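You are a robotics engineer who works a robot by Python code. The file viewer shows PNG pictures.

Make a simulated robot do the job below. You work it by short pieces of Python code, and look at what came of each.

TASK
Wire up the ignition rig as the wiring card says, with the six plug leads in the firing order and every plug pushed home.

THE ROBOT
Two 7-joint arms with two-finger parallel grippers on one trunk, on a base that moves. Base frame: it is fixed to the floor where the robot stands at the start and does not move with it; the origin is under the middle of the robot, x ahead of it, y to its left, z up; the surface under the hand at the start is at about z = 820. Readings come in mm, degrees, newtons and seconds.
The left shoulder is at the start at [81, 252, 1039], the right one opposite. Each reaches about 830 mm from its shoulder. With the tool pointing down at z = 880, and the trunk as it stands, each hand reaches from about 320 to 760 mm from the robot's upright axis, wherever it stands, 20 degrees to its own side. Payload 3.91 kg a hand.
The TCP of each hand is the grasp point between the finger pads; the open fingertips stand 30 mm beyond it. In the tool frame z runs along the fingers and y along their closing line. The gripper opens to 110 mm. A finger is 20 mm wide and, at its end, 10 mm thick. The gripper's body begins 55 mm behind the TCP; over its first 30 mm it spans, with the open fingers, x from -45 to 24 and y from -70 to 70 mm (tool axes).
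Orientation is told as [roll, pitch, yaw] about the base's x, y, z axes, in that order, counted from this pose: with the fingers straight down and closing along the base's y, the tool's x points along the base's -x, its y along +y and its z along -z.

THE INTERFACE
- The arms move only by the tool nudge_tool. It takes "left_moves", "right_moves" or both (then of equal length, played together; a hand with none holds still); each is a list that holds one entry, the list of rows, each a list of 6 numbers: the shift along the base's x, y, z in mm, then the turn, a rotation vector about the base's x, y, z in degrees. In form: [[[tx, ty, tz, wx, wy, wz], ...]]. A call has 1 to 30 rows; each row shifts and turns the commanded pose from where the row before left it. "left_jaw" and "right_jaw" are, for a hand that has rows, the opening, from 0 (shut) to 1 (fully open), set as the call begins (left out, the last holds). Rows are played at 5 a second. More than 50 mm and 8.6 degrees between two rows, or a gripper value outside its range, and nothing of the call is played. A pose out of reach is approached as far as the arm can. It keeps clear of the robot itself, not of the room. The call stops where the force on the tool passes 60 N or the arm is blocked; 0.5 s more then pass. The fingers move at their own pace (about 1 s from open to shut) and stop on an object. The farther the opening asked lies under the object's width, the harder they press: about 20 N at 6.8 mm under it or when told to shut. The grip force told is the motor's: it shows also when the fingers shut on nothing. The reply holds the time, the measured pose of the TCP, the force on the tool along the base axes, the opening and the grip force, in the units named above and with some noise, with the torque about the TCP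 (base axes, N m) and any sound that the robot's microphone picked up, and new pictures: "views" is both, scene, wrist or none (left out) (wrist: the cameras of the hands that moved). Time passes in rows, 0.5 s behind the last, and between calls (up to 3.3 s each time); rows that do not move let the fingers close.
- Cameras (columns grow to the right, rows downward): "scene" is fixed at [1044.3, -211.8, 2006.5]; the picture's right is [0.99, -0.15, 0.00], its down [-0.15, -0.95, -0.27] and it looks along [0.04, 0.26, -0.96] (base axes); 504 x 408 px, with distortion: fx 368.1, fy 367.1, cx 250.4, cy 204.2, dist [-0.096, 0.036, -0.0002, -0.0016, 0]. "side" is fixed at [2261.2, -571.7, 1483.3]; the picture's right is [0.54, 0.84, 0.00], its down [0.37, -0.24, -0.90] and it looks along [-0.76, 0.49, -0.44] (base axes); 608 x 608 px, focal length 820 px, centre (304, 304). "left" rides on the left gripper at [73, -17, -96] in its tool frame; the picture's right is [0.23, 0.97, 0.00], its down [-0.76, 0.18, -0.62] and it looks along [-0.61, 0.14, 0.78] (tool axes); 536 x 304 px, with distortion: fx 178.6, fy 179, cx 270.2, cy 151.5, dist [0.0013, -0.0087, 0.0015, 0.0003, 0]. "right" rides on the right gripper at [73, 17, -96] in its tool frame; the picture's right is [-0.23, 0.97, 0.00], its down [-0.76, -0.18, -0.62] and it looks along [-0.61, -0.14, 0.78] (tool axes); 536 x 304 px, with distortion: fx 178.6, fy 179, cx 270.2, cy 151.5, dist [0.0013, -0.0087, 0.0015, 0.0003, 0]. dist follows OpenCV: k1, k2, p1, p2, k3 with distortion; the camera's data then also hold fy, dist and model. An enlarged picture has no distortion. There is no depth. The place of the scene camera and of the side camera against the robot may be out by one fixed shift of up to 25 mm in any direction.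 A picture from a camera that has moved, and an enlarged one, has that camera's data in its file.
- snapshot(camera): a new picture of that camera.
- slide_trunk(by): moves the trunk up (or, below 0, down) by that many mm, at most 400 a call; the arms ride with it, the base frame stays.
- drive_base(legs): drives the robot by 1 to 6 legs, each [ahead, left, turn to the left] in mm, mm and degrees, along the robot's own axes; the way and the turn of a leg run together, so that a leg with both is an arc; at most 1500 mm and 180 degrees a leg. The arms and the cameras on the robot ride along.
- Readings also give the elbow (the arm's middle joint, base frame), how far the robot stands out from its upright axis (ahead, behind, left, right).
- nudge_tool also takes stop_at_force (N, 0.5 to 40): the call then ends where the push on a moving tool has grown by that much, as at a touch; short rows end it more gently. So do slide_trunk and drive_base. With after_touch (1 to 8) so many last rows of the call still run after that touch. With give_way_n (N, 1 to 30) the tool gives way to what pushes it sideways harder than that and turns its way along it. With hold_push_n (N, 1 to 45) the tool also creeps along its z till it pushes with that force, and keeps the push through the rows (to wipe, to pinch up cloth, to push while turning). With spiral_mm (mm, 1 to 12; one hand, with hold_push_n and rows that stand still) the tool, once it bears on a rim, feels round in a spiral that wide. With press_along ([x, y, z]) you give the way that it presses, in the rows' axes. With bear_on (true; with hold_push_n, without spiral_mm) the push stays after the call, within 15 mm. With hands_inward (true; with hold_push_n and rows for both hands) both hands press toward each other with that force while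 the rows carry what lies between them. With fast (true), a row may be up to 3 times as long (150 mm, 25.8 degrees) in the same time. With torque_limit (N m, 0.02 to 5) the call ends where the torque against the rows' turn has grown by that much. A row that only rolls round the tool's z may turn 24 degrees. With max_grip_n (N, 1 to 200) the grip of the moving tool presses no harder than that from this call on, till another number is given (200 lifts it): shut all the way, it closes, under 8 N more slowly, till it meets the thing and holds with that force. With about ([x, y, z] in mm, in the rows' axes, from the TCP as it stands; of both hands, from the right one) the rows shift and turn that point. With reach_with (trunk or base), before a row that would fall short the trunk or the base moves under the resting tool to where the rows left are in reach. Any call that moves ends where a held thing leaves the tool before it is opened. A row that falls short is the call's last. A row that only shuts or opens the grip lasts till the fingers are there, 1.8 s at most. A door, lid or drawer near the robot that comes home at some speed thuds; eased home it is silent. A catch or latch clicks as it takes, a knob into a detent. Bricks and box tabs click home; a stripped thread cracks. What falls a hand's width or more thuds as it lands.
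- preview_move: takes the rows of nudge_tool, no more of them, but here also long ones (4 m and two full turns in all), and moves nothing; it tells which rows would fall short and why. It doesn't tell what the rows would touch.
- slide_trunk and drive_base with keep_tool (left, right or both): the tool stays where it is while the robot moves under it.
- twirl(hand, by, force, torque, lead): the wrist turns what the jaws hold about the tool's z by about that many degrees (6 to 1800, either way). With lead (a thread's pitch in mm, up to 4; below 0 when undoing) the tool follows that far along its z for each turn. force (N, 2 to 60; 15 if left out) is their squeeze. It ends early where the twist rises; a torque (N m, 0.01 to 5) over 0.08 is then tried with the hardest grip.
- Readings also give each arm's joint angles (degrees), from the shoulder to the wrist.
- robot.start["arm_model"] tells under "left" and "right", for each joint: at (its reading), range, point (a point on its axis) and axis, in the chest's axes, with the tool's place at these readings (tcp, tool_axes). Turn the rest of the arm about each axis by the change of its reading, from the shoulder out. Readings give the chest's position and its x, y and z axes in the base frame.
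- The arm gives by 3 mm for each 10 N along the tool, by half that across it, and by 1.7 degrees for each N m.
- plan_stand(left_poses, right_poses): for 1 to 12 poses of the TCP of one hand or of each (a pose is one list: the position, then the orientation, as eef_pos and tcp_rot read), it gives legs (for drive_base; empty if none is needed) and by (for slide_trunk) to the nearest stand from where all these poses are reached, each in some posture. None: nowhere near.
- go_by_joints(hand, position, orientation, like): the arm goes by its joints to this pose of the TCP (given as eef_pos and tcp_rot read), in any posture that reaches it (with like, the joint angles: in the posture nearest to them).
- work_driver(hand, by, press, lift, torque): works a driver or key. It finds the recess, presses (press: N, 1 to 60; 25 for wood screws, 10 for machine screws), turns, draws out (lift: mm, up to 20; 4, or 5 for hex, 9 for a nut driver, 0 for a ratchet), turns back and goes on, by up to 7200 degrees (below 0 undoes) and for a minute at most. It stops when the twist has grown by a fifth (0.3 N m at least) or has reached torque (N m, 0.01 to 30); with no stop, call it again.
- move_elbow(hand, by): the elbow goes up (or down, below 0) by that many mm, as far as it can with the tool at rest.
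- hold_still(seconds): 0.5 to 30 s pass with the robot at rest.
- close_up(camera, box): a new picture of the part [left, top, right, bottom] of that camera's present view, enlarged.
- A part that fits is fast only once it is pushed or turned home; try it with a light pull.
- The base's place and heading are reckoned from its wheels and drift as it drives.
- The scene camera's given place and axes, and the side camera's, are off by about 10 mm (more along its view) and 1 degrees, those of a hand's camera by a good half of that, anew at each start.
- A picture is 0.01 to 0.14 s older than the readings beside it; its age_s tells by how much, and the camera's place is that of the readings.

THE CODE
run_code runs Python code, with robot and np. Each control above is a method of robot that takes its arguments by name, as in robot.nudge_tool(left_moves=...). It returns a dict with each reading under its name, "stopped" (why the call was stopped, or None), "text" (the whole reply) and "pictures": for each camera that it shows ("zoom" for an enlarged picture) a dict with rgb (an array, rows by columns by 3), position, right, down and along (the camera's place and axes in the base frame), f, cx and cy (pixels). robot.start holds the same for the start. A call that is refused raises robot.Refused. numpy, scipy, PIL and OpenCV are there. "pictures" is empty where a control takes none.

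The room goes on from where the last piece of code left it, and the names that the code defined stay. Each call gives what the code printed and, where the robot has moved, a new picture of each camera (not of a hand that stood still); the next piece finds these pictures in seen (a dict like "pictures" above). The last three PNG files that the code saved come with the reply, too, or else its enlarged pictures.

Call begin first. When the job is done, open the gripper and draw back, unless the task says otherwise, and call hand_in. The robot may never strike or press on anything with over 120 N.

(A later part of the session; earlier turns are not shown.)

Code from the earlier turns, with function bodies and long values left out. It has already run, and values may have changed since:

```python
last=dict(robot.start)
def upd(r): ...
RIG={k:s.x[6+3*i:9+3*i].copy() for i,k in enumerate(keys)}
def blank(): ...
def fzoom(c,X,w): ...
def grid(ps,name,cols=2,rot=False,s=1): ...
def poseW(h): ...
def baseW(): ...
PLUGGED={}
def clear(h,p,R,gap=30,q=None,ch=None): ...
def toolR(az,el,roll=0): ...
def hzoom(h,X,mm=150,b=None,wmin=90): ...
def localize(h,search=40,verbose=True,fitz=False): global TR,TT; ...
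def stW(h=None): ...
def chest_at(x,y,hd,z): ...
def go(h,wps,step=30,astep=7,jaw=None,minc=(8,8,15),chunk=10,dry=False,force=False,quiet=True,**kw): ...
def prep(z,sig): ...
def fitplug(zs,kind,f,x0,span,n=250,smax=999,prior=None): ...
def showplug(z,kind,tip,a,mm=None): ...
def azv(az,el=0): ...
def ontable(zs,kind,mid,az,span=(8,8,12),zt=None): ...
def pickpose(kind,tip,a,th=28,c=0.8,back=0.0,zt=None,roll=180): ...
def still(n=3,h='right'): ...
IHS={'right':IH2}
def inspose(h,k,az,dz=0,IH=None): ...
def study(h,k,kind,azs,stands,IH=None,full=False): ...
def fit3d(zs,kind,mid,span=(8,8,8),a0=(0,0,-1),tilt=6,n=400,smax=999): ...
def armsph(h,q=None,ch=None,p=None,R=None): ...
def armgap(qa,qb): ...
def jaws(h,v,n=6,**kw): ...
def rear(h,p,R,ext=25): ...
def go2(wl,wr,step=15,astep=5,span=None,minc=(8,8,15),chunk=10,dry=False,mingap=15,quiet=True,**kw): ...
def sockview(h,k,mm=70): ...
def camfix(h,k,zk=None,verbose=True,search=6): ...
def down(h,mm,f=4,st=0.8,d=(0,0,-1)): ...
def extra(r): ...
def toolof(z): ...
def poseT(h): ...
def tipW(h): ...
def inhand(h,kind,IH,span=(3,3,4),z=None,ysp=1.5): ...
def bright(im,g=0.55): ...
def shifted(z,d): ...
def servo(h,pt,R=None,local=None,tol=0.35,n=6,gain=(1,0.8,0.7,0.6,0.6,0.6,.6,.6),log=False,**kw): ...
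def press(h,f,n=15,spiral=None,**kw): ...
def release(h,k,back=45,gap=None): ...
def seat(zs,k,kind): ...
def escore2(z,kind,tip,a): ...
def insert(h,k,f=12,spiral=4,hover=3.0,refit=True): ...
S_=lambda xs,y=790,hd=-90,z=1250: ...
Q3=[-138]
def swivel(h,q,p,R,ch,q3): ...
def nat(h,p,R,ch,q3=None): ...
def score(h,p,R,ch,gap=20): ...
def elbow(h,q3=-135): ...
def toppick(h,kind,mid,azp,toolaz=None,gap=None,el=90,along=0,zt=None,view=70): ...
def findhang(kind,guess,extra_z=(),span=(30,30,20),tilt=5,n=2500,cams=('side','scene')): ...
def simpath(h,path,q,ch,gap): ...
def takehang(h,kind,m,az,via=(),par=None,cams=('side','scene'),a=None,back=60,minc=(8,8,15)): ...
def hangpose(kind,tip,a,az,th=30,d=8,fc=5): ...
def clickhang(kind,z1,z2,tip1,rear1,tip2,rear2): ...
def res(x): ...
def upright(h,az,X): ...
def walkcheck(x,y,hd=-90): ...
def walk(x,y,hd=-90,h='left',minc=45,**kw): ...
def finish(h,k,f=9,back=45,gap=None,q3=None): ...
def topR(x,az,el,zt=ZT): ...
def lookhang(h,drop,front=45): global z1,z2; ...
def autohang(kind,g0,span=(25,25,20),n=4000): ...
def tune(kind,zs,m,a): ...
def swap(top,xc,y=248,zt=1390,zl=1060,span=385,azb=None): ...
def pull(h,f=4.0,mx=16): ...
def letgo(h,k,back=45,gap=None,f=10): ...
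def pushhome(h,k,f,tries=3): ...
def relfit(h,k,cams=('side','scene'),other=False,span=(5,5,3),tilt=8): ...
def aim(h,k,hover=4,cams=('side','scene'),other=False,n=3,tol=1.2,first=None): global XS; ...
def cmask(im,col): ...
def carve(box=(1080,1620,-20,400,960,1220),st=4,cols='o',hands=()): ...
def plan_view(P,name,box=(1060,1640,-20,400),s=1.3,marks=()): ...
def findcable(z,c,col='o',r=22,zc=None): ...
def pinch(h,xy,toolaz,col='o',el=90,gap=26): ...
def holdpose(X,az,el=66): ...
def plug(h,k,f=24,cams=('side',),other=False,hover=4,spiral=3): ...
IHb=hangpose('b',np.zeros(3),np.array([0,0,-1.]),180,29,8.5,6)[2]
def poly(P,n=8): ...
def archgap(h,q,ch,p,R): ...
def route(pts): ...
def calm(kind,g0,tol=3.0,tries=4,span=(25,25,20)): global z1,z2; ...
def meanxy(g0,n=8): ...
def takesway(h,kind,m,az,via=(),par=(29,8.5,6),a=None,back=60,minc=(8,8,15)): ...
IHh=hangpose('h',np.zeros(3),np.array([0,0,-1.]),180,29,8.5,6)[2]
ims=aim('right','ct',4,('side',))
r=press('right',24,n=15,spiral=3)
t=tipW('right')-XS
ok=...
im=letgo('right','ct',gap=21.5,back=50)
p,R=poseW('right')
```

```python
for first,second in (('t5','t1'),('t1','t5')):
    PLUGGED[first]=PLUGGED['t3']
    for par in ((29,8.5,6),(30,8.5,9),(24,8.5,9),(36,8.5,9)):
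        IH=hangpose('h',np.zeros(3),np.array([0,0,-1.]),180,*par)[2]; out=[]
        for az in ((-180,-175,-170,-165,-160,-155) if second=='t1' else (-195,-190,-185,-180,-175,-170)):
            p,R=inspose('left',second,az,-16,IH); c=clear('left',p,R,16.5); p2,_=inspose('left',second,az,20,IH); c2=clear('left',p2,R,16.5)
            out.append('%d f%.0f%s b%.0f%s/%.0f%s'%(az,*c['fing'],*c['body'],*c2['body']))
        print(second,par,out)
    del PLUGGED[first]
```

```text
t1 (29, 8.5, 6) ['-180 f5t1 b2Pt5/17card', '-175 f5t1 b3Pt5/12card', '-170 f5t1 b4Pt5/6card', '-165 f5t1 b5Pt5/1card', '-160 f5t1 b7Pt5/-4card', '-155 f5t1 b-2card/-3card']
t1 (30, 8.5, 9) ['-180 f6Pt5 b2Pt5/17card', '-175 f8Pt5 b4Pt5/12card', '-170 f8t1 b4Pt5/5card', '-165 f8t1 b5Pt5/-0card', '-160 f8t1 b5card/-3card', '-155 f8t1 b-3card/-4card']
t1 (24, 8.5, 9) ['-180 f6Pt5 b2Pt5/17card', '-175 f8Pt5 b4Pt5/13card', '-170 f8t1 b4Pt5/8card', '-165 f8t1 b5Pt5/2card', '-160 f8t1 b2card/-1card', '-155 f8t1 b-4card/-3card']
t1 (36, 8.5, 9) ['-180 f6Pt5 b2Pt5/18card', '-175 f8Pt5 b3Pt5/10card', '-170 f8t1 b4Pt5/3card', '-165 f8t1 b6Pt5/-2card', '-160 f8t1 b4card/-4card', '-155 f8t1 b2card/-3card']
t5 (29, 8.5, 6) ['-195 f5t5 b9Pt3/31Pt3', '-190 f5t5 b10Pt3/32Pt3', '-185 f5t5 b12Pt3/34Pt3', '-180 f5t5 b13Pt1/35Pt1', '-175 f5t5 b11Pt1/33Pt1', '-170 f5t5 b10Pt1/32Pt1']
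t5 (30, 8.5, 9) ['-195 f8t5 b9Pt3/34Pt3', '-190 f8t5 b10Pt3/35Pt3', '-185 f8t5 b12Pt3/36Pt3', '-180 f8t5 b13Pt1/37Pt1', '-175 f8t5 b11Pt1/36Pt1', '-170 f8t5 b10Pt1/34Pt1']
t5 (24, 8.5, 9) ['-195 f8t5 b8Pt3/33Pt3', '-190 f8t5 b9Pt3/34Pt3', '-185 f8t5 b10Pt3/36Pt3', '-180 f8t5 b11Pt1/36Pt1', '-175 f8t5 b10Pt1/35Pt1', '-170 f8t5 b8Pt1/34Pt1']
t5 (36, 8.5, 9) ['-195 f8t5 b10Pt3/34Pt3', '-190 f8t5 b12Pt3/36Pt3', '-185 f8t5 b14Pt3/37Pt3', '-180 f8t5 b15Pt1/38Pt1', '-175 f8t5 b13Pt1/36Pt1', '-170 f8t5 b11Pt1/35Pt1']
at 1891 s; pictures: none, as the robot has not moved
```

```python
for x in (300,325):
  for y in (-120,-200):
    for zc in (1160,1120):
        ch=chest_at(x,y,0,zc); print(x,y,zc,[(el,(lambda s:(s[0],None if s[1] is None else int(s[1][3])))(score('left',*topR((1095,-37),0,el),ch,35))) for el in (68,60,52)])
go2([([1500,270,1310],toolR(-125,64))],[([1090,280,1310],toolR(-45,64))],step=25)
route([(1050,990,-90),(400,990,-70),(230,600,0),(250,-150,0)])
print(localize('left',search=70) or localize('right',search=70), baseW()); blank()
```

```text
300 -120 1160 [(68, (-99, None)), (60, (-99, None)), (52, (-1, 18))]
300 -120 1120 [(68, (-99, None)), (60, (-99, None)), (52, (63, 39))]
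300 -200 1160 [(68, (-99, None)), (60, (-99, None)), (52, (58, 37))]
300 -200 1120 [(68, (-99, None)), (60, (50, 35)), (52, (92, 49))]
325 -120 1160 [(68, (-99, None)), (60, (17, 24)), (52, (73, 42))]
325 -120 1120 [(68, (-99, None)), (60, (67, 40)), (52, (92, 53))]
325 -200 1160 [(68, (-99, None)), (60, (65, 40)), (52, (92, 52))]
325 -200 1120 [(68, (48, 34)), (60, (98, 51)), (52, (92, 61))]
loc left n 9 / 9 shift [-17.52 -14.9 ] rot -0.91 res 0.31
loc left n 9 / 9 shift [0.01 0.03] rot 0.02 res 0.29
True (np.float64(277.3740876275667), np.float64(-171.27110026736932), np.float64(1.095873247486657))
at 1917 s; pictures: scene, right, left, side, z.png
```

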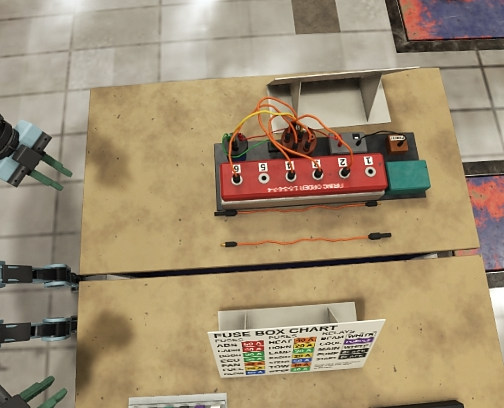

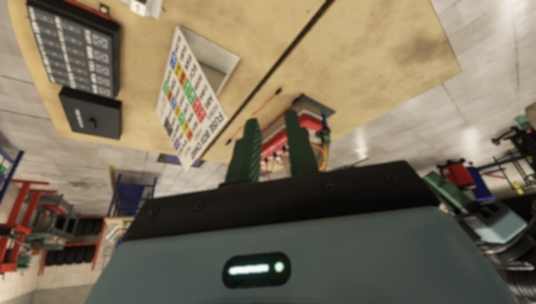

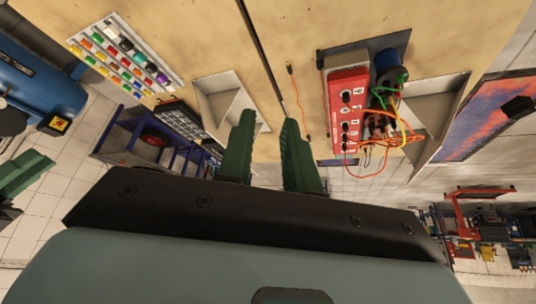

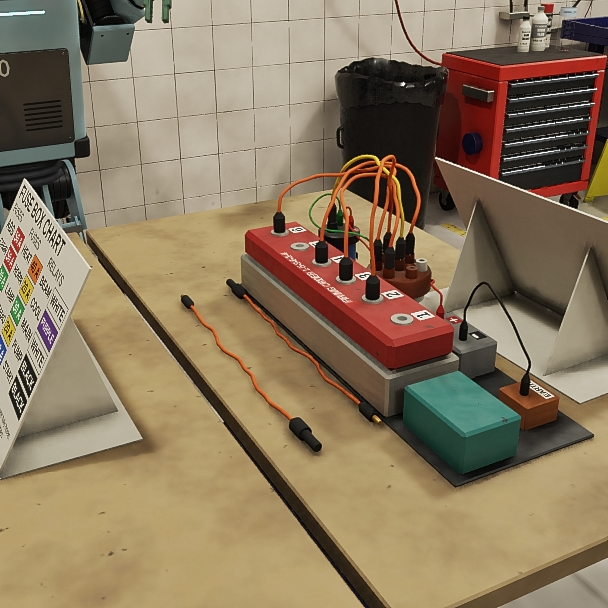

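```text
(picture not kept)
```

```python
walk(315,-200,0,'left')
r=upd(robot.slide_trunk(by=-115)); print(r['stopped']); stW()
z=fzoom('scene',[1095,-37,830],84)
x,sc,tip,a=ontable([z],'h',[1095,-37],180,span=(10,10,12)); print(x,sc)
p,R=topR(x,0,56); go('left',[(p+[-100,0,220],R),(p+[0,0,160],R),(p+[0,0,20],R),(p+[0,0,1],R)],dry=True); blank()
```

```text
walk 1.9s (240.8, 'fuse', 'right', 'fing') located [ 313.2 -193.6    0.2]
None
left p [ 821.5   15.9 1194.6] rpy [ -0.2 -26.  -34.2] F [-0.2 -0.1 -0.8] gap 22.1 gf 0.0 q [ 128   45  -57  103   95 -103   26] {'fing': (300.8, 'fuse'), 'body': (312.0, 'fuse'), 'arm': (291.1, 'table', 9)}
right p [ 815.3 -392.9 1194.6] rpy [  0.1 -26.1  45.7] F [-0.3  0.4  0.1] gap 21.5 gf 0.1 q [ 125   44  -55  102   98 -103   16] {'fing': (170.3, 'fuse'), 'body': (181.7, 'fuse'), 'arm': (266.1, 'fuse', 0)}
base [ 313.1 -193.6    0.2] chest z 1130.6 t 1920.6
[1095.24  -36.76  179.46] 0.8992932927321108
plan left 17 ik True [103  13 -79  47  53 -58  40] lim 15 q6 58 {'fing': (2.2, 'table', 16), 'body': (19.3, 'table', 16), 'arm': (98.3, 'table', 0, 16)} every row is in reach
at 1921 s; pictures: scene, right, left, side, z.png
```

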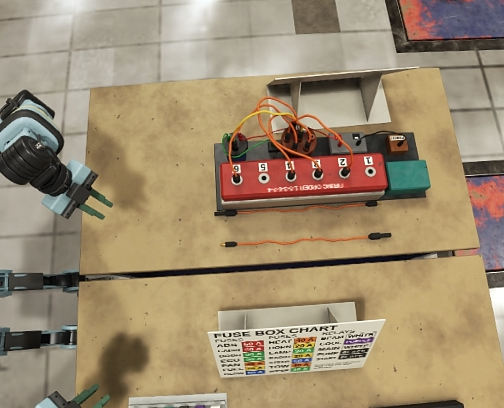

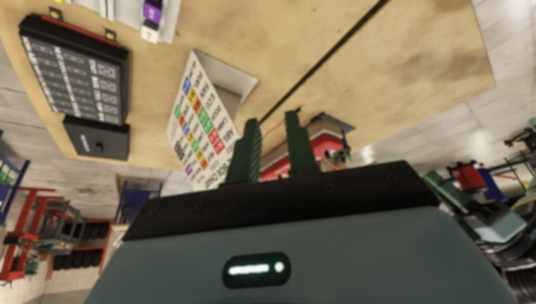

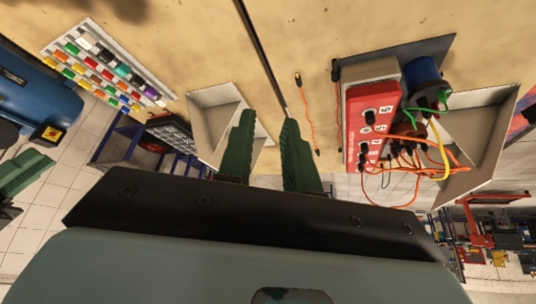

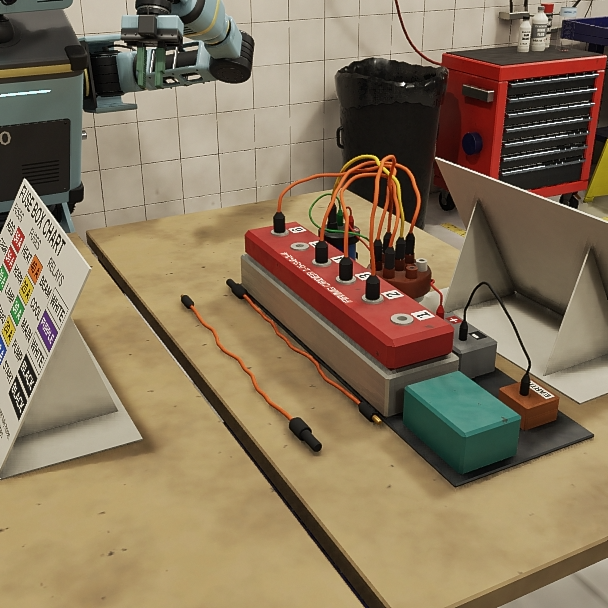

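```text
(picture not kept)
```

```python
p,R=topR(x,0,58)
go('left',[(p+[-90,0,200],R),(p+[0,0,160],R)],jaw=35/110)
toppick('left','h',x[:2],x[2],0,el=58); stW('left')
```

```text
plug [1093.12  -37.    178.47] sc 0.77
gap 15.8
left p [1077.   -38.4  851. ] rpy [  0.1 -32.2  -1.7] F [ 0.7 -0.4 -0.5] gap 15.8 gf 20.0 q [102  12 -76  46  53 -60  35] {'fing': (0.8, 'table'), 'body': (18.3, 'table'), 'arm': (99.3, 'table', 0)}
base [ 313.1 -193.6    0.2] chest z 1129.3 t 1932.3
at 1932 s; pictures: scene, left, side, a.png
```

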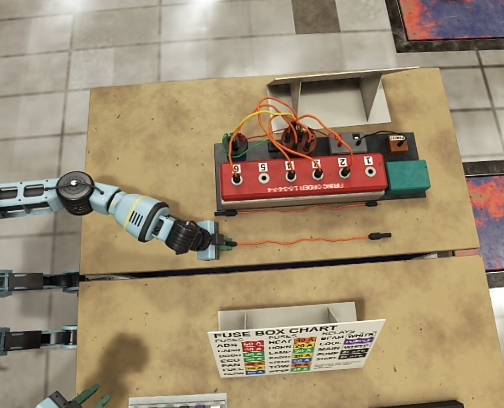

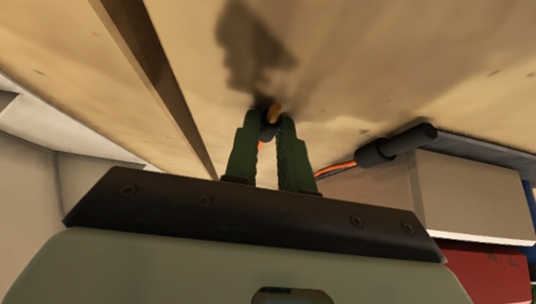

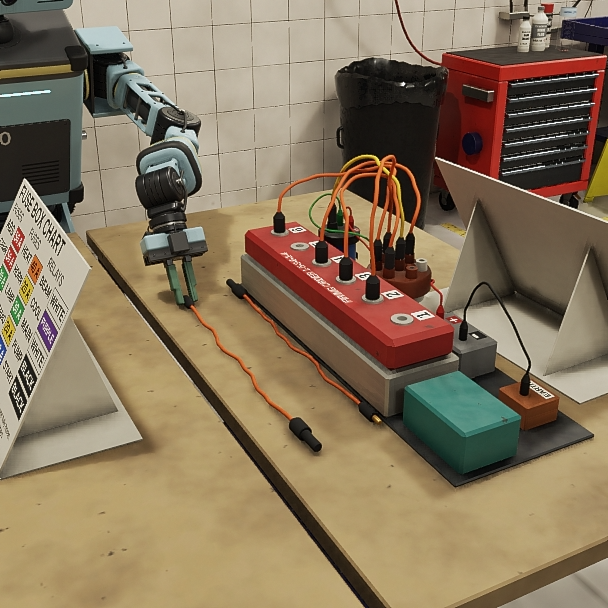

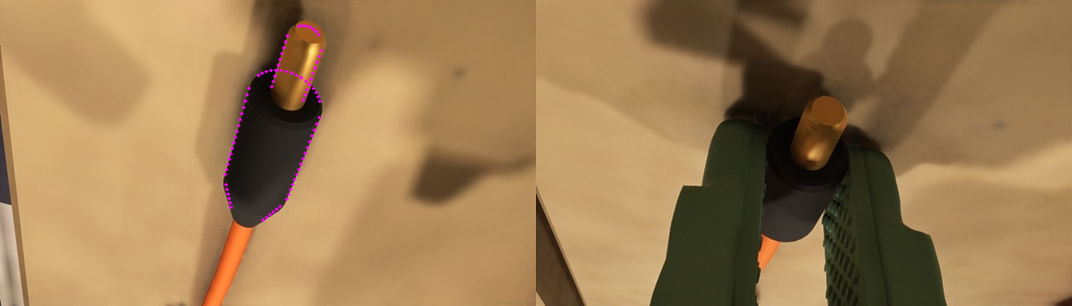

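```python
go('left',[([1060,-36,880],None)],step=12,minc=(0,5,15))
go('left',[([950,-25,1000],None),([850,-10,1180],toolR(-5,58))],step=20)
r=upd(robot.slide_trunk(by=float(1246-last['chest position'][2]))); print(r['stopped'])
go('left',[([830,0,1410],toolR(-20,56))],step=18)
elbow('right',-100)
stW(); blank()
```

```text
None
left p [ 828.2    1.5 1412.3] rpy [  0.2 -34.  -20. ] F [-1.   0.  -0.3] gap 15.8 gf 20.2 q [ 122   34  -61   85   86 -103   31] {'fing': (401.0, 'fuse'), 'body': (419.2, 'fuse'), 'arm': (448.7, 'table', 10)}
right p [ 816.9 -392.7 1304.6] rpy [  0.1 -26.   45.9] F [ 0.   0.1 -0.5] gap 21.5 gf 0.0 q [ 136   44 -100   92  114  -78    3] {'fing': (237.6, 'fuse'), 'body': (254.9, 'fuse'), 'arm': (348.4, 'fuse', 0)}
base [ 313.  -193.6    0.2] chest z 1251.1 t 1945.1
at 1945 s; pictures: scene, right, left, side, z.png
```

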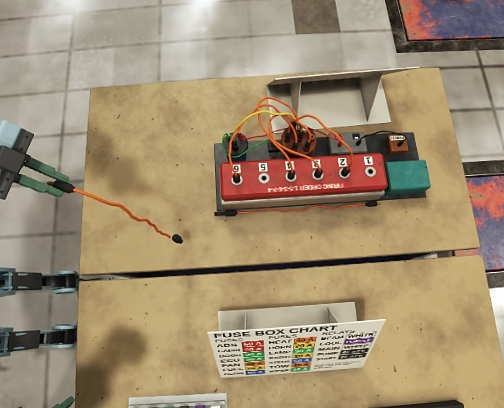

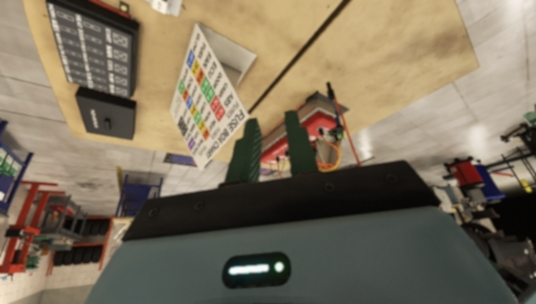

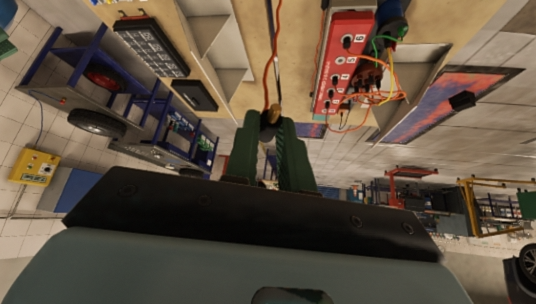

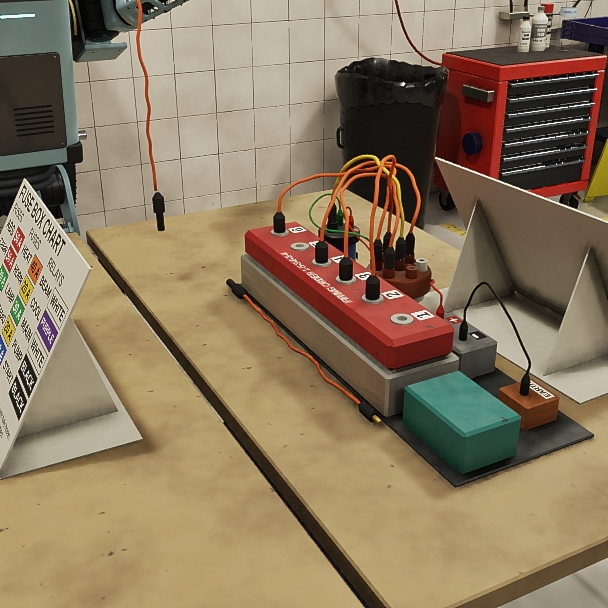

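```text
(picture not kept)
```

```python
route([(230,-150,0)])
bx,by,bh=baseW()
go2([([bx+525,by+45,1410],toolR(-70,56))],[([bx+510,by-230,1270],toolR(65,62))],step=10,astep=3)
route([(230,600,-70),(400,1000,-90),(915,1000,-90),(915,840,-90)])
ok=localize('right',search=70); print(ok,baseW()); blank()
```

```text
loc right n 6 / 8 shift [26.51 56.58] rot 3.25 res 0.30
loc right n 6 / 6 shift [0.15 0.01] rot -0.03 res 0.22
True (np.float64(924.7171086028626), np.float64(801.7795461868743), np.float64(-93.05544773044663))
at 1985 s; pictures: scene, right, left, side, z.png
```

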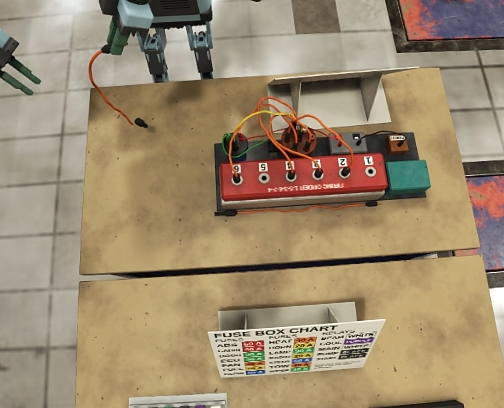

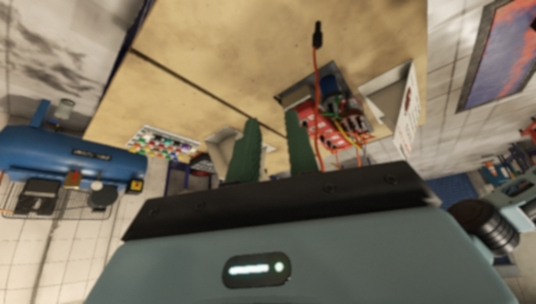

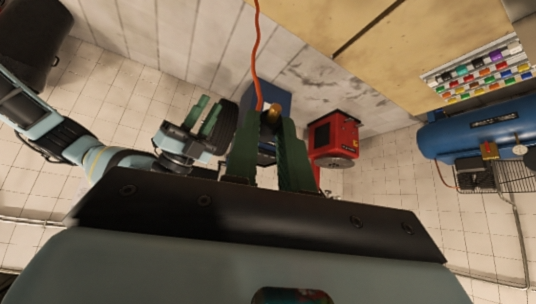

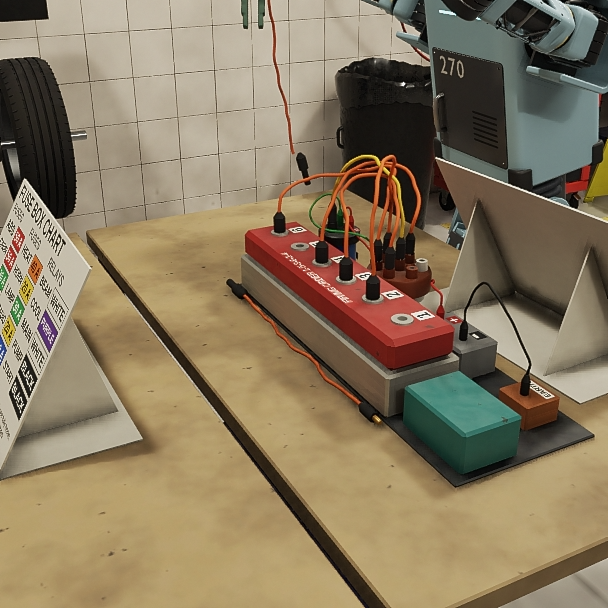

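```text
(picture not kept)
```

```python
walk(920,788,-90,'right')
go2([([950,265,1410],toolR(-160,56))],[([700,285,1200],toolR(-20,60))],step=8,astep=3)
upd(robot.hold_still(seconds=30)); upd(robot.hold_still(seconds=20))
g0=lookhang('left',420,55); stW()
```

```text
walk 9.4s (239.8, 'card', 'left', 'arm') located [921.  793.2 -90. ]
[861.06 232.74 965.79]
left p [ 950.6  265.  1410.3] rpy [  -0.2  -34.  -160.1] F [-0.7  0.  -0.8] gap 15.8 gf 20.4 q [119  12 -56  60  98 -99 -13] {'fing': (431.9, 'Pct'), 'body': (392.1, 'card'), 'arm': (242.9, 'card', 7)}
right p [ 699.4  286.8 1200. ] rpy [  0.2 -30.  -20.2] F [-0.4 -0.6  0.2] gap 21.5 gf 0.0 q [122  52 -98  96 117 -70 -28] {'fing': (349.5, 'table'), 'body': (367.5, 'table'), 'arm': (412.1, 'table', 10)}
base [921.  793.3 -90. ] chest z 1249.3 t 2046.9
at 2047 s; pictures: scene, right, left, side, a.png
```

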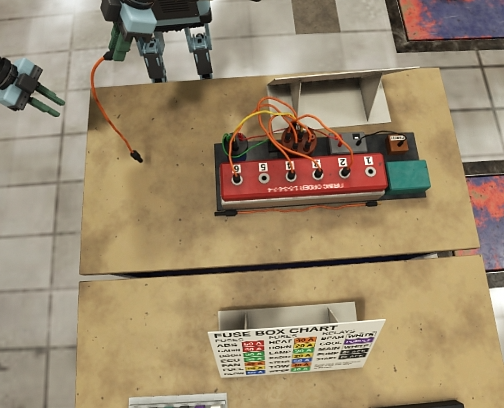

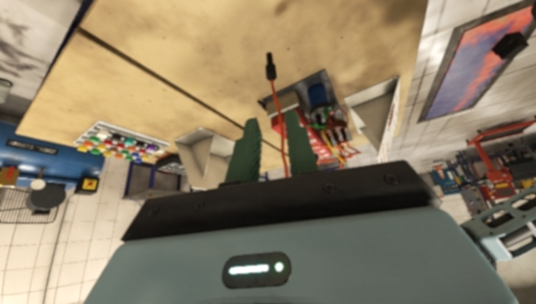

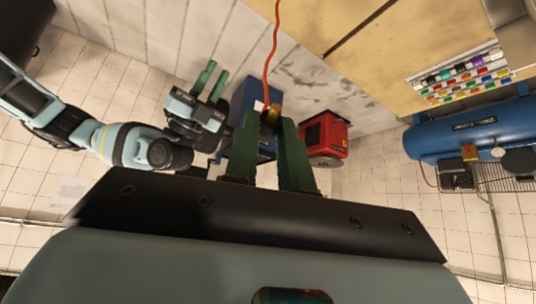

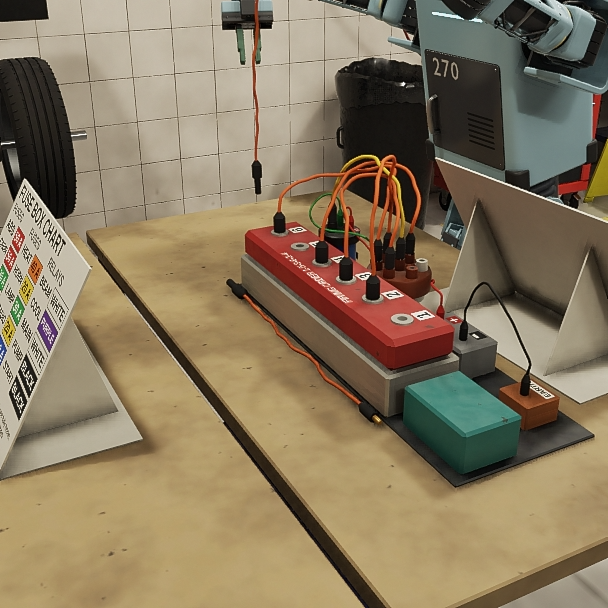

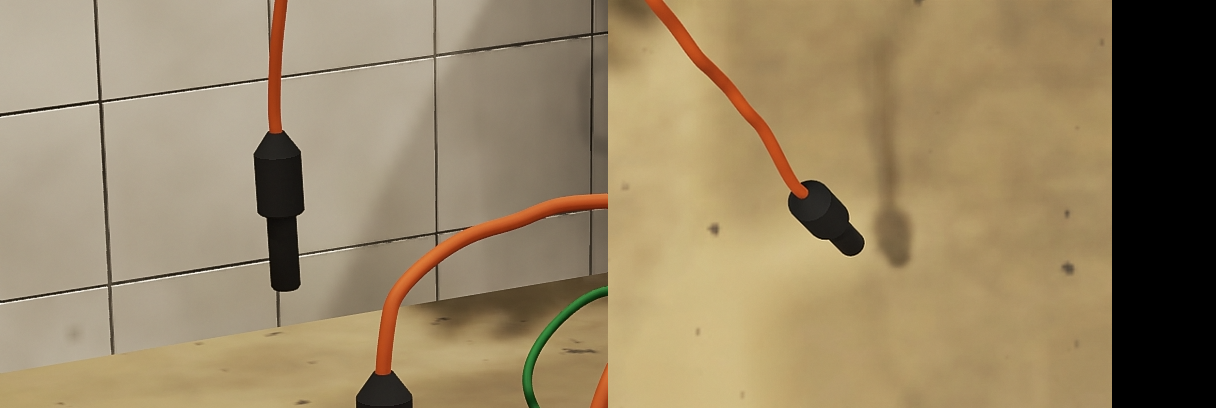

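```python
m,a=calm('b',np.array([845,228,972.]),tries=1)
m2,sp=meanxy(m,n=5); print(m,m2,sp)
if sp.max()<6: takehang('right','b',m,-15,a=a,par=(29,8.5,6))
else: takesway('right','b',m2,-15,par=(29,8.5,6))
stW('right')
```

```text
calm [839.68 230.45 970.85] spread [0.04 0.03 0.05] 3
sway [[845.0, 225.0], [845.0, 225.0], [845.0, 225.0], [845.0, 225.0], [845.0, 225.0]]
[839.68 230.45 970.85] [844.77 224.95 970.85] [0.02 0.  ]
hang [842.43 228.63 971.95] [ 0.02  0.03 -1.  ] sc 0.77
  offset in fingers [-1.68  0.94  2.18] sc 0.69
  offset in fingers [ 0.61 -0.38  1.84] sc 0.70
gap 20.6 in hand (array([22.89,  0.47, 74.21]), array([0.46, 0.01, 0.89])) sc 0.65
right p [831.9 231.9 994.7] rpy [  0.  -29.1 -15.3] F [0.7 0.6 0. ] gap 20.6 gf 20.0 q [  99   29 -103   80  107  -50  -31] {'fing': (144.1, 'table'), 'body': (162.4, 'table'), 'arm': (246.4, 'table', 0)}
base [921.  793.3 -90. ] chest z 1251.5 t 2060.4
at 2060 s; pictures: scene, right, side, a.png
```

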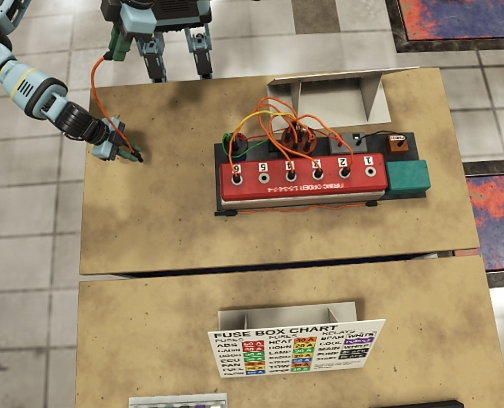

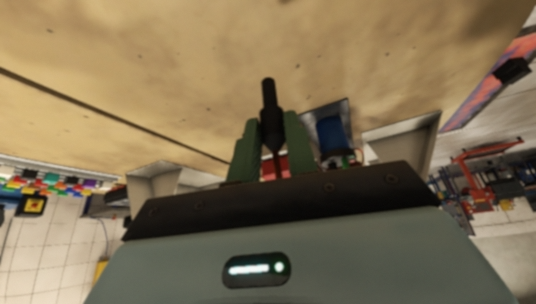

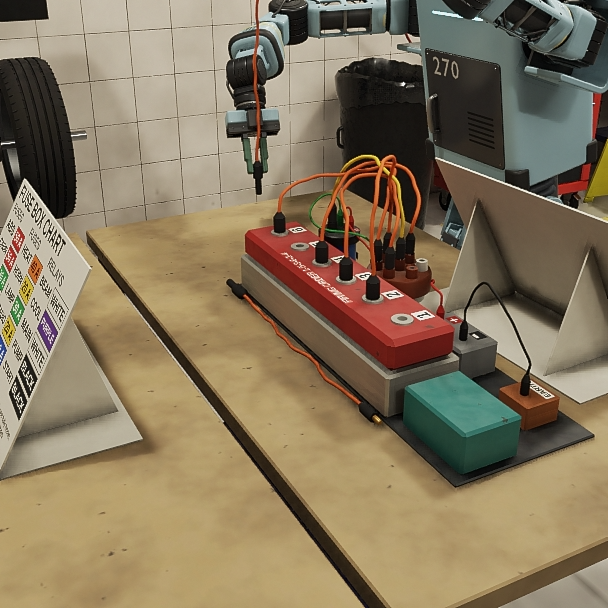

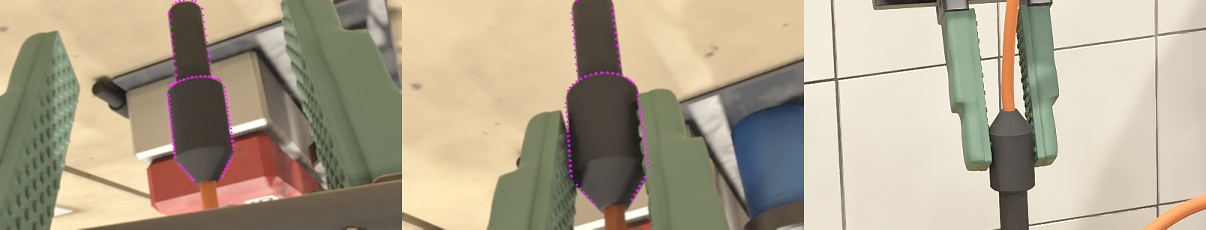

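```python
swap('left',850)
upd(robot.hold_still(seconds=12))
g0=lookhang('right',365,90); stW()
```

```text
[ 881.56  232.83 1019.99]
left p [ 985.   263.2 1112.8] rpy [   0.   -35.1 -162. ] F [-0.4  0.   0.2] gap 55.7 gf 0.0 q [ 124   30 -119   93  125  -40  -26] {'fing': (171.1, 'Pct'), 'body': (146.8, 'Pct'), 'arm': (168.2, 'card', 3)}
right p [ 778.7  246.7 1387.3] rpy [  0.3 -27.   -8.2] F [-0.3 -1.2 -0.3] gap 20.5 gf 19.9 q [133  22 -93  51 129 -97 -44] {'fing': (498.9, 'Pct'), 'body': (519.6, 'Pct'), 'arm': (431.2, 'table', 10)}
base [921.  793.3 -90. ] chest z 1249.2 t 2093.3
at 2093 s; pictures: scene, right, left, side, a.png
```

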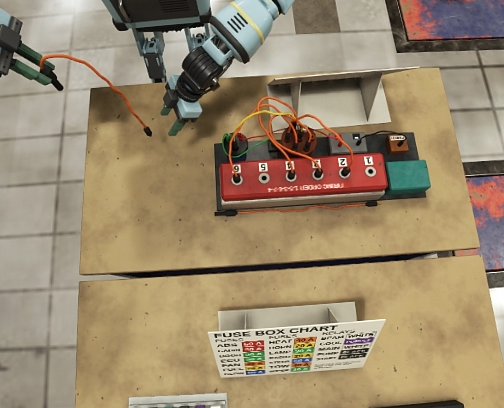

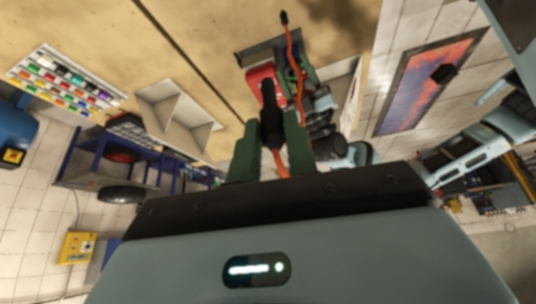

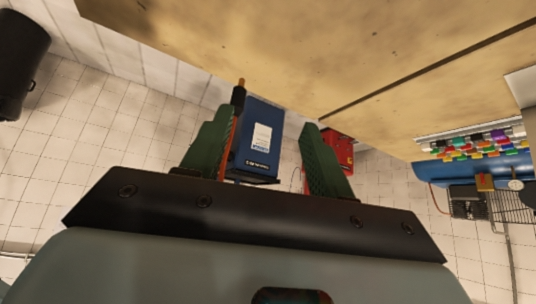

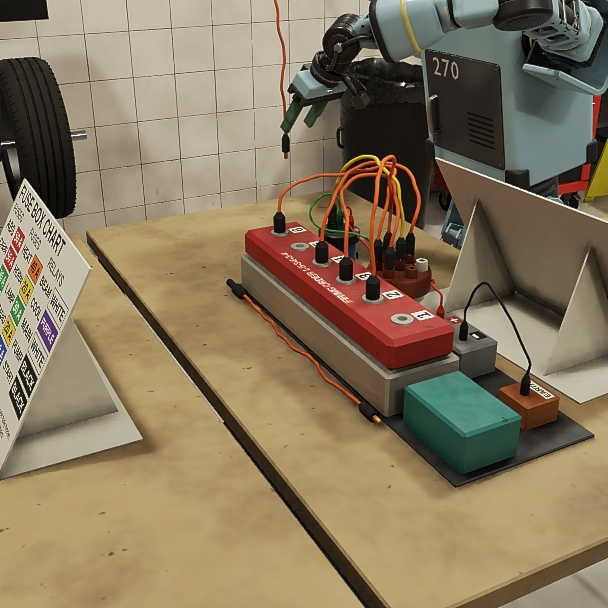

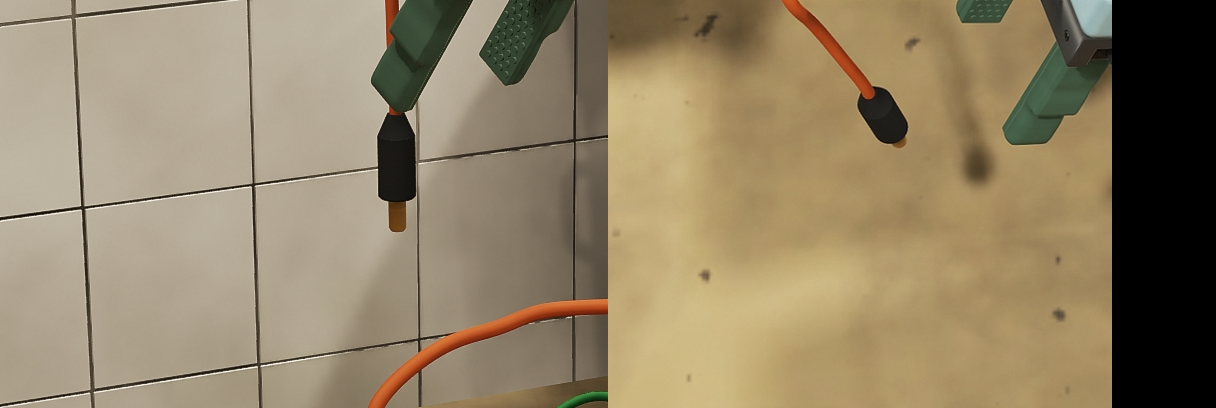

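```python
m,a=calm('h',np.array([895,278,1030.]),tries=1)
takehang('left','h',m,-160,a=a,par=(29,8.5,7))
new,sc,im=inhand('right','b',IHS['right']); print(new,sc,IHS['right']); IHS['right']=new
Q3[0]=-125
study('left','t1','h',[-195,-185,-178],S_([1440,1480,1520],778,z=1245))
Q3[0]=-100
study('right','w1','b',[-45,-55,-65,-75,-90],S_([1440,1480,1520,1560],778,z=1245))
```

```text
calm [ 895.78  272.21 1035.38] spread [0.03 0.   0.04] 3
hang [ 897.6   270.67 1036.03] [-0.02  0.01 -1.  ] sc 0.83
  offset in fingers [ 0.08 -0.66  0.8 ] sc 0.88
gap 15.9 in hand (array([13.06,  0.41, 54.19]), array([ 0.5 , -0.  ,  0.87])) sc 0.82
(array([23.19,  0.17, 74.41]), array([0.47, 0.01, 0.88])) 0.6996524797043947 (array([22.89,  0.47, 74.21]), array([0.46, 0.01, 0.89]))
left t1 (1440, 778, -90, 1245) -195:57/f7Ptc/b7Ptc -185:48/f7Ptc/b11Ptc -178:39/f8t1/b14Ptc
left t1 (1480, 778, -90, 1245) -195:55 -185:48 -178:39
left t1 (1520, 778, -90, 1245) -195:51 -185:48 -178:39
right w1 (1440, 778, -90, 1245) -45:49/f11red/b28Pw2 -55:47/f11red/b29red -65:45/f11red/b29red -75:43/f11red/b29red -90:-99/f11red/b29red
right w1 (1480, 778, -90, 1245) -45:53 -55:51 -65:49 -75:48 -90:45
right w1 (1520, 778, -90, 1245) -45:55 -55:53 -65:52 -75:50 -90:48
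right w1 (1560, 778, -90, 1245) -45:55 -55:53 -65:54 -75:51 -90:50
at 2103 s; pictures: scene, left, side, a.png
```

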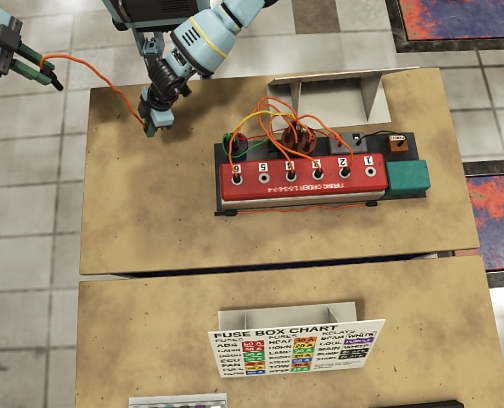

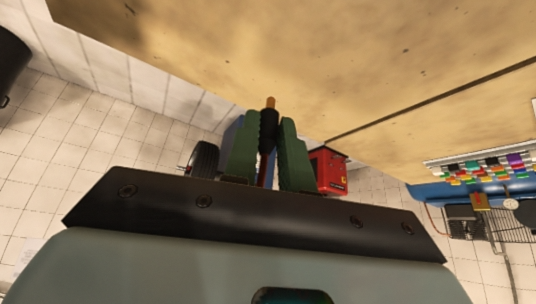

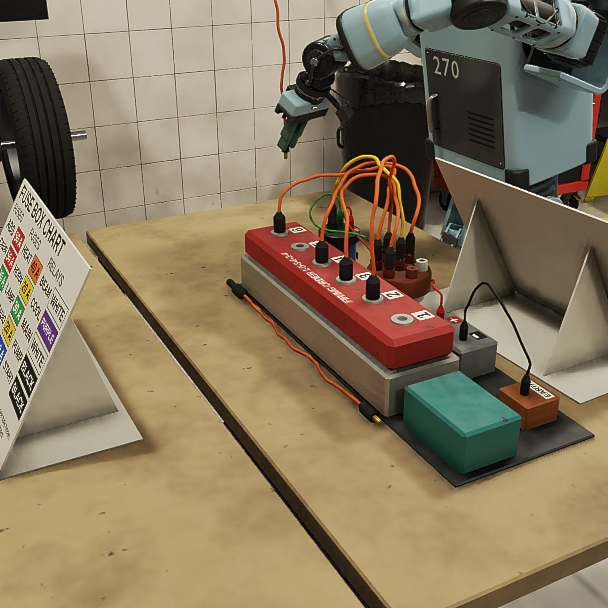

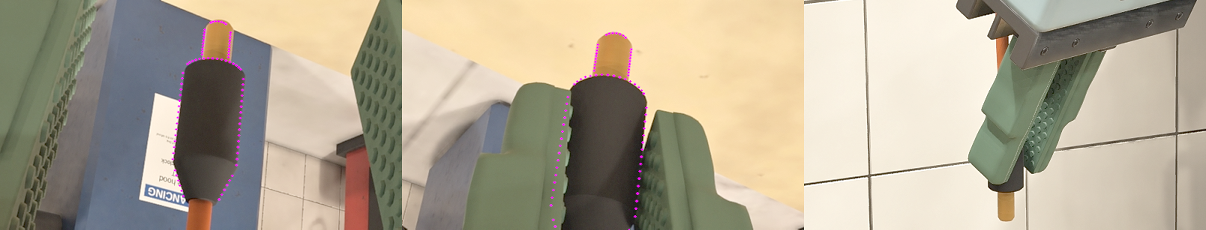

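```python
go2([upright('left',-165,[975,262,1110]),upright('left',-170,[1025,245,1200])],[upright('right',-12,[790,220,1270]),upright('right',-25,[850,170,1185])],step=20,span=385)
walk(1505,783,-90,'left'); print(tipW('left'),tipW('right'))
go2([upright('left',-165,[1690,215,1190]),upright('left',-165,[1700,205,1100])],[upright('right',-55,[1530,135,1170]),upright('right',-65,[1540,128,1020])],step=14,span=385)
stW()
grid([fzoom('side',[1550,190,1080],300),fzoom('scene',[1550,190,1080],160)],'a.png')
```

```text
walk 5.6s (176.5, 'card', 'left', 'fing') located [1495.   783.6  -89.6]
[1600.02  239.91 1201.35] [1422.75  161.94 1185.81]
left p [1715.6  209.2 1153.5] rpy [   0.2  -30.3 -165. ] F [-0.2 -0.1  0.1] gap 15.9 gf 19.7 q [ 120   40 -113   75  130  -64  -50] {'fing': (158.4, 'card'), 'body': (148.6, 'card'), 'arm': (208.8, 'card', 0)}
right p [1534.   142.  1097.1] rpy [ -0.3 -28.3 -64.9] F [-0.1 -0.2 -0.9] gap 20.5 gf 20.3 q [ 113   -2 -115   53  102  -53   31] {'fing': (94.4, 'Pw2'), 'body': (103.1, 'card'), 'arm': (144.2, 'card', 3)}
base [1494.9  783.6  -89.6] chest z 1253.6 t 2117.4
at 2118 s; pictures: scene, right, left, side, a.png
```

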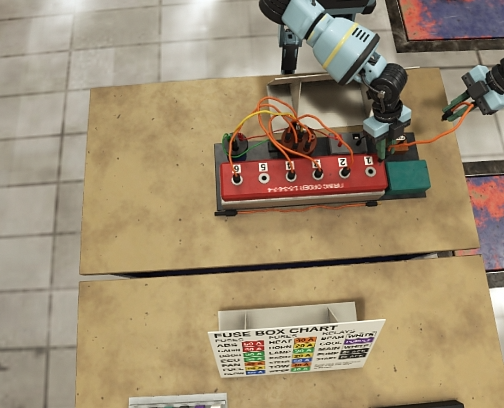

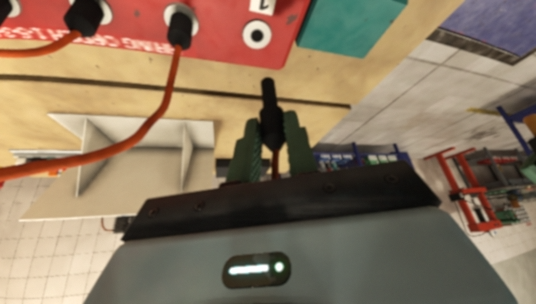

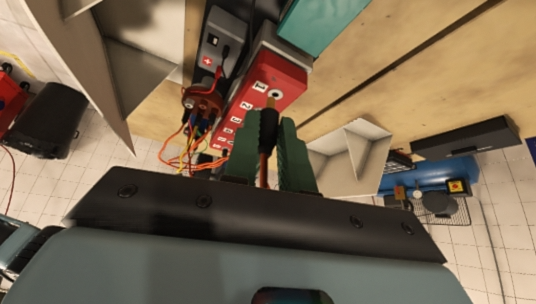

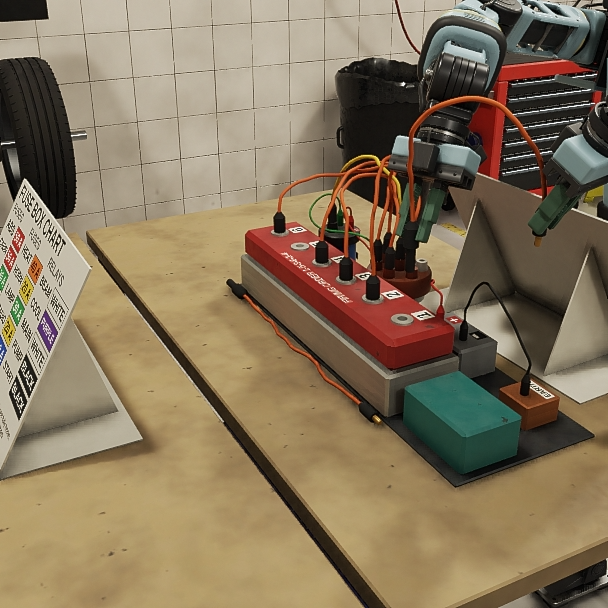

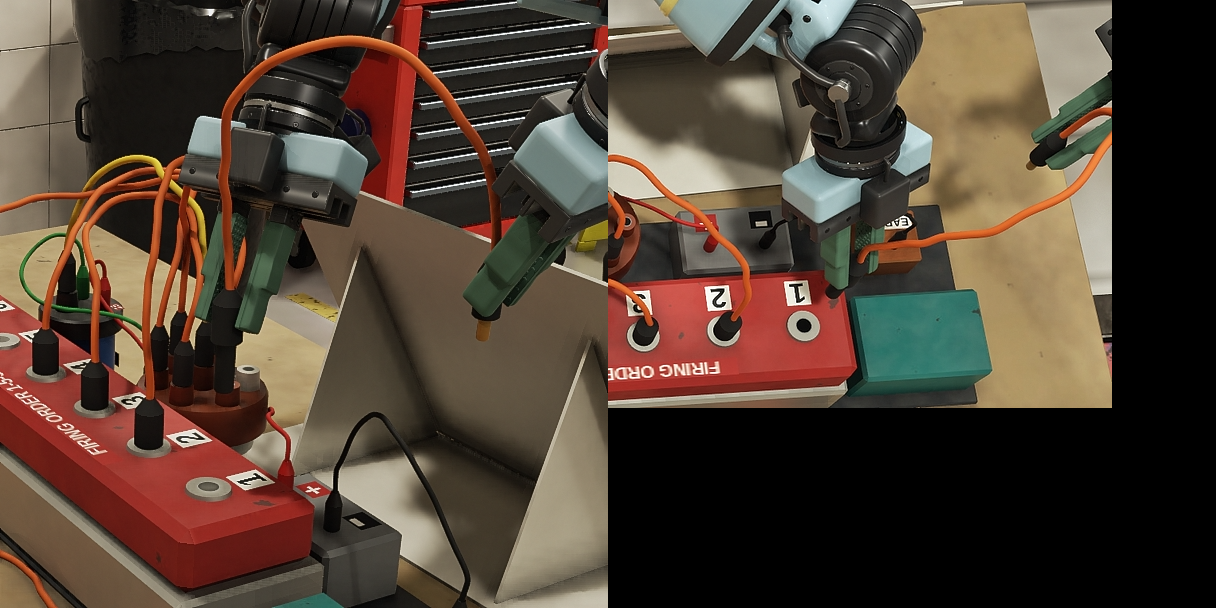

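```python
go2([upright('left',-165,[1700,205,1070])],[inspose('right','w1',-65,13)],step=10,span=385)
ok=plug('right','w1',f=24,cams=('side','scene')); print(ok)
if ok:
    press('right',15,n=6); print(pull('right',4))
stW('right')
```

```text
tip-socket [-0.56  2.54 15.09] axis [ 0.02  0.01 -1.  ] sc 0.52 in hand (array([23.92,  1.16, 71.93]), array([0.47, 0.04, 0.88])) was (array([23.19,  0.17, 74.41]), array([0.47, 0.01, 0.88]))
tip-socket [ 0.5  -0.23  4.64] axis [ 0.    0.01 -1.  ] sc 0.54 in hand (array([23.32,  1.13, 72.69]), array([0.47, 0.04, 0.88])) was (array([23.92,  1.16, 71.93]), array([0.47, 0.04, 0.88]))
the right tool went since the first touch: [-1.6, -0.1, -22.6] | heard: snap | stops so far: 1 | stopped in row 15 (right hand): it sank and bears again, or is held from two sides; the commanded pose is now the measured one [0.2, 1.2, 0.1] tip [  1.12   0.12 -37.64]
True
pull True [(8.8, 0.3), (5.9, 0.3), (4.2, 0.3), (3.0, -0.2), (1.1, 0.4), (-1.1, 0.5), (-0.5, 0.4), (-3.0, 0.4), (-2.0, 0.4), (-6.9, 0.7)]
True
right p [1530.7  137.   985.8] rpy [ -1.2 -29.1 -64.8] F [-0.6  3.4 -6.9] gap 20.5 gf 20.2 q [ 102   -4 -119   48   94  -45   33] {'fing': (7.4, 'red'), 'body': (25.5, 'red'), 'arm': (62.1, 'card', 3)}
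base [1494.8  783.6  -89.6] chest z 1254.2 t 2137.2
at 2137 s; pictures: scene, right, left, side, a.png
```

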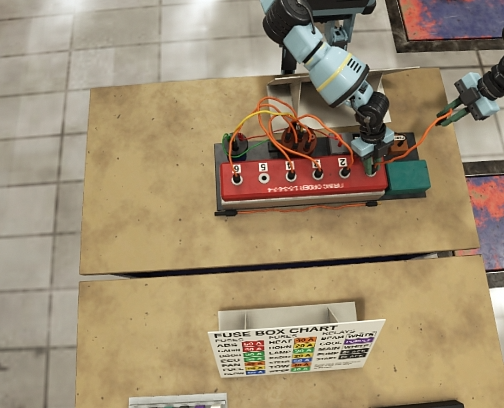

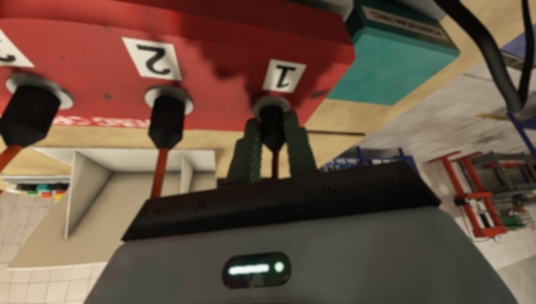

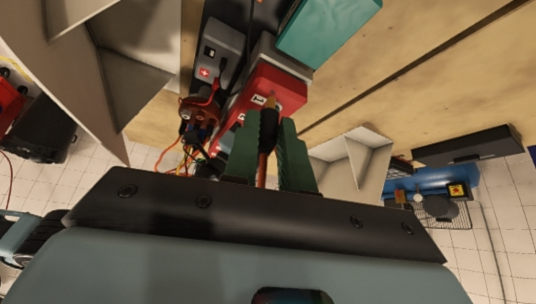

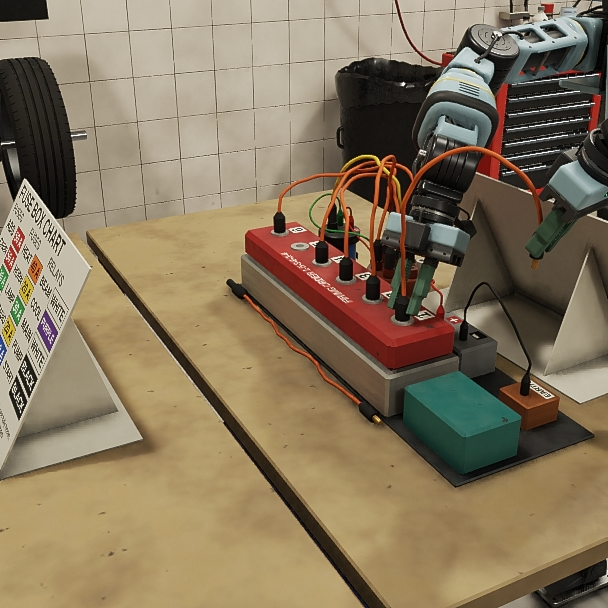

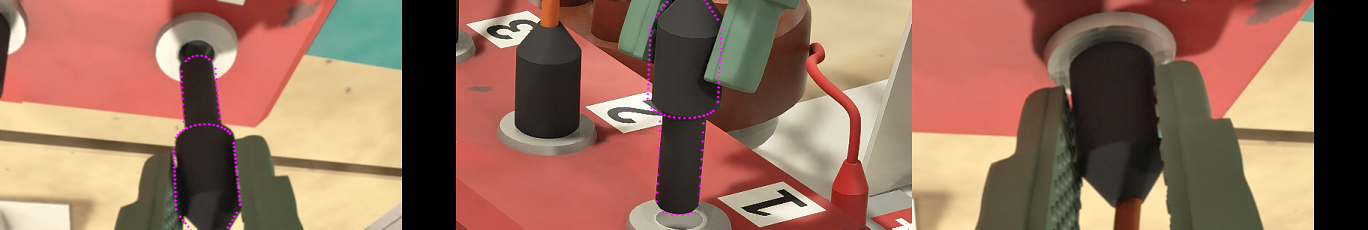

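```python
im=letgo('right','w1',back=50)
p,R=poseW('right'); go('right',[(p+[-8,22,70],None),([1490,205,1240],toolR(-60,62)),([1290,260,1310],toolR(-45,64))],step=16,stop_at_force=3)
go('left',[upright('left',-172,[1600,245,1090])],step=14,stop_at_force=4)
elbow('left',-130)
go('left',[upright('left',-182,[1480,275,1030]),upright('left',-184,[1420,288,975]),upright('left',-184,[1390,291,963])],step=11,stop_at_force=4)
stW()
grid([fzoom('side',[1430,240,1050],260),fzoom('scene',[1430,240,1050],140),im],'a.png',cols=3,s=0.85)
```

```text
w1 stands proud by 0.5 sc 0.77
left p [1405.   291.2 1018.9] rpy [  0.1 -29.9 176.2] F [-0.8  0.3 -0.6] gap 15.9 gf 20.2 q [ 111    3 -120   74  133  -42  -45] {'fing': (39.5, 'Ptc'), 'body': (19.7, 'card'), 'arm': (57.4, 'card', 0)}
right p [1290.9  258.9 1311.5] rpy [  0.1 -26.4 -45.3] F [-0.7  1.5 -0.2] gap 30.5 gf 0.0 q [ 135   43 -102   87  115  -77    1] {'fing': (216.6, 'card'), 'body': (228.4, 'card'), 'arm': (305.1, 'card', 0)}
base [1494.8  783.6  -89.6] chest z 1252.8 t 2179.0
at 2179 s; pictures: scene, right, left, side, a.png
```

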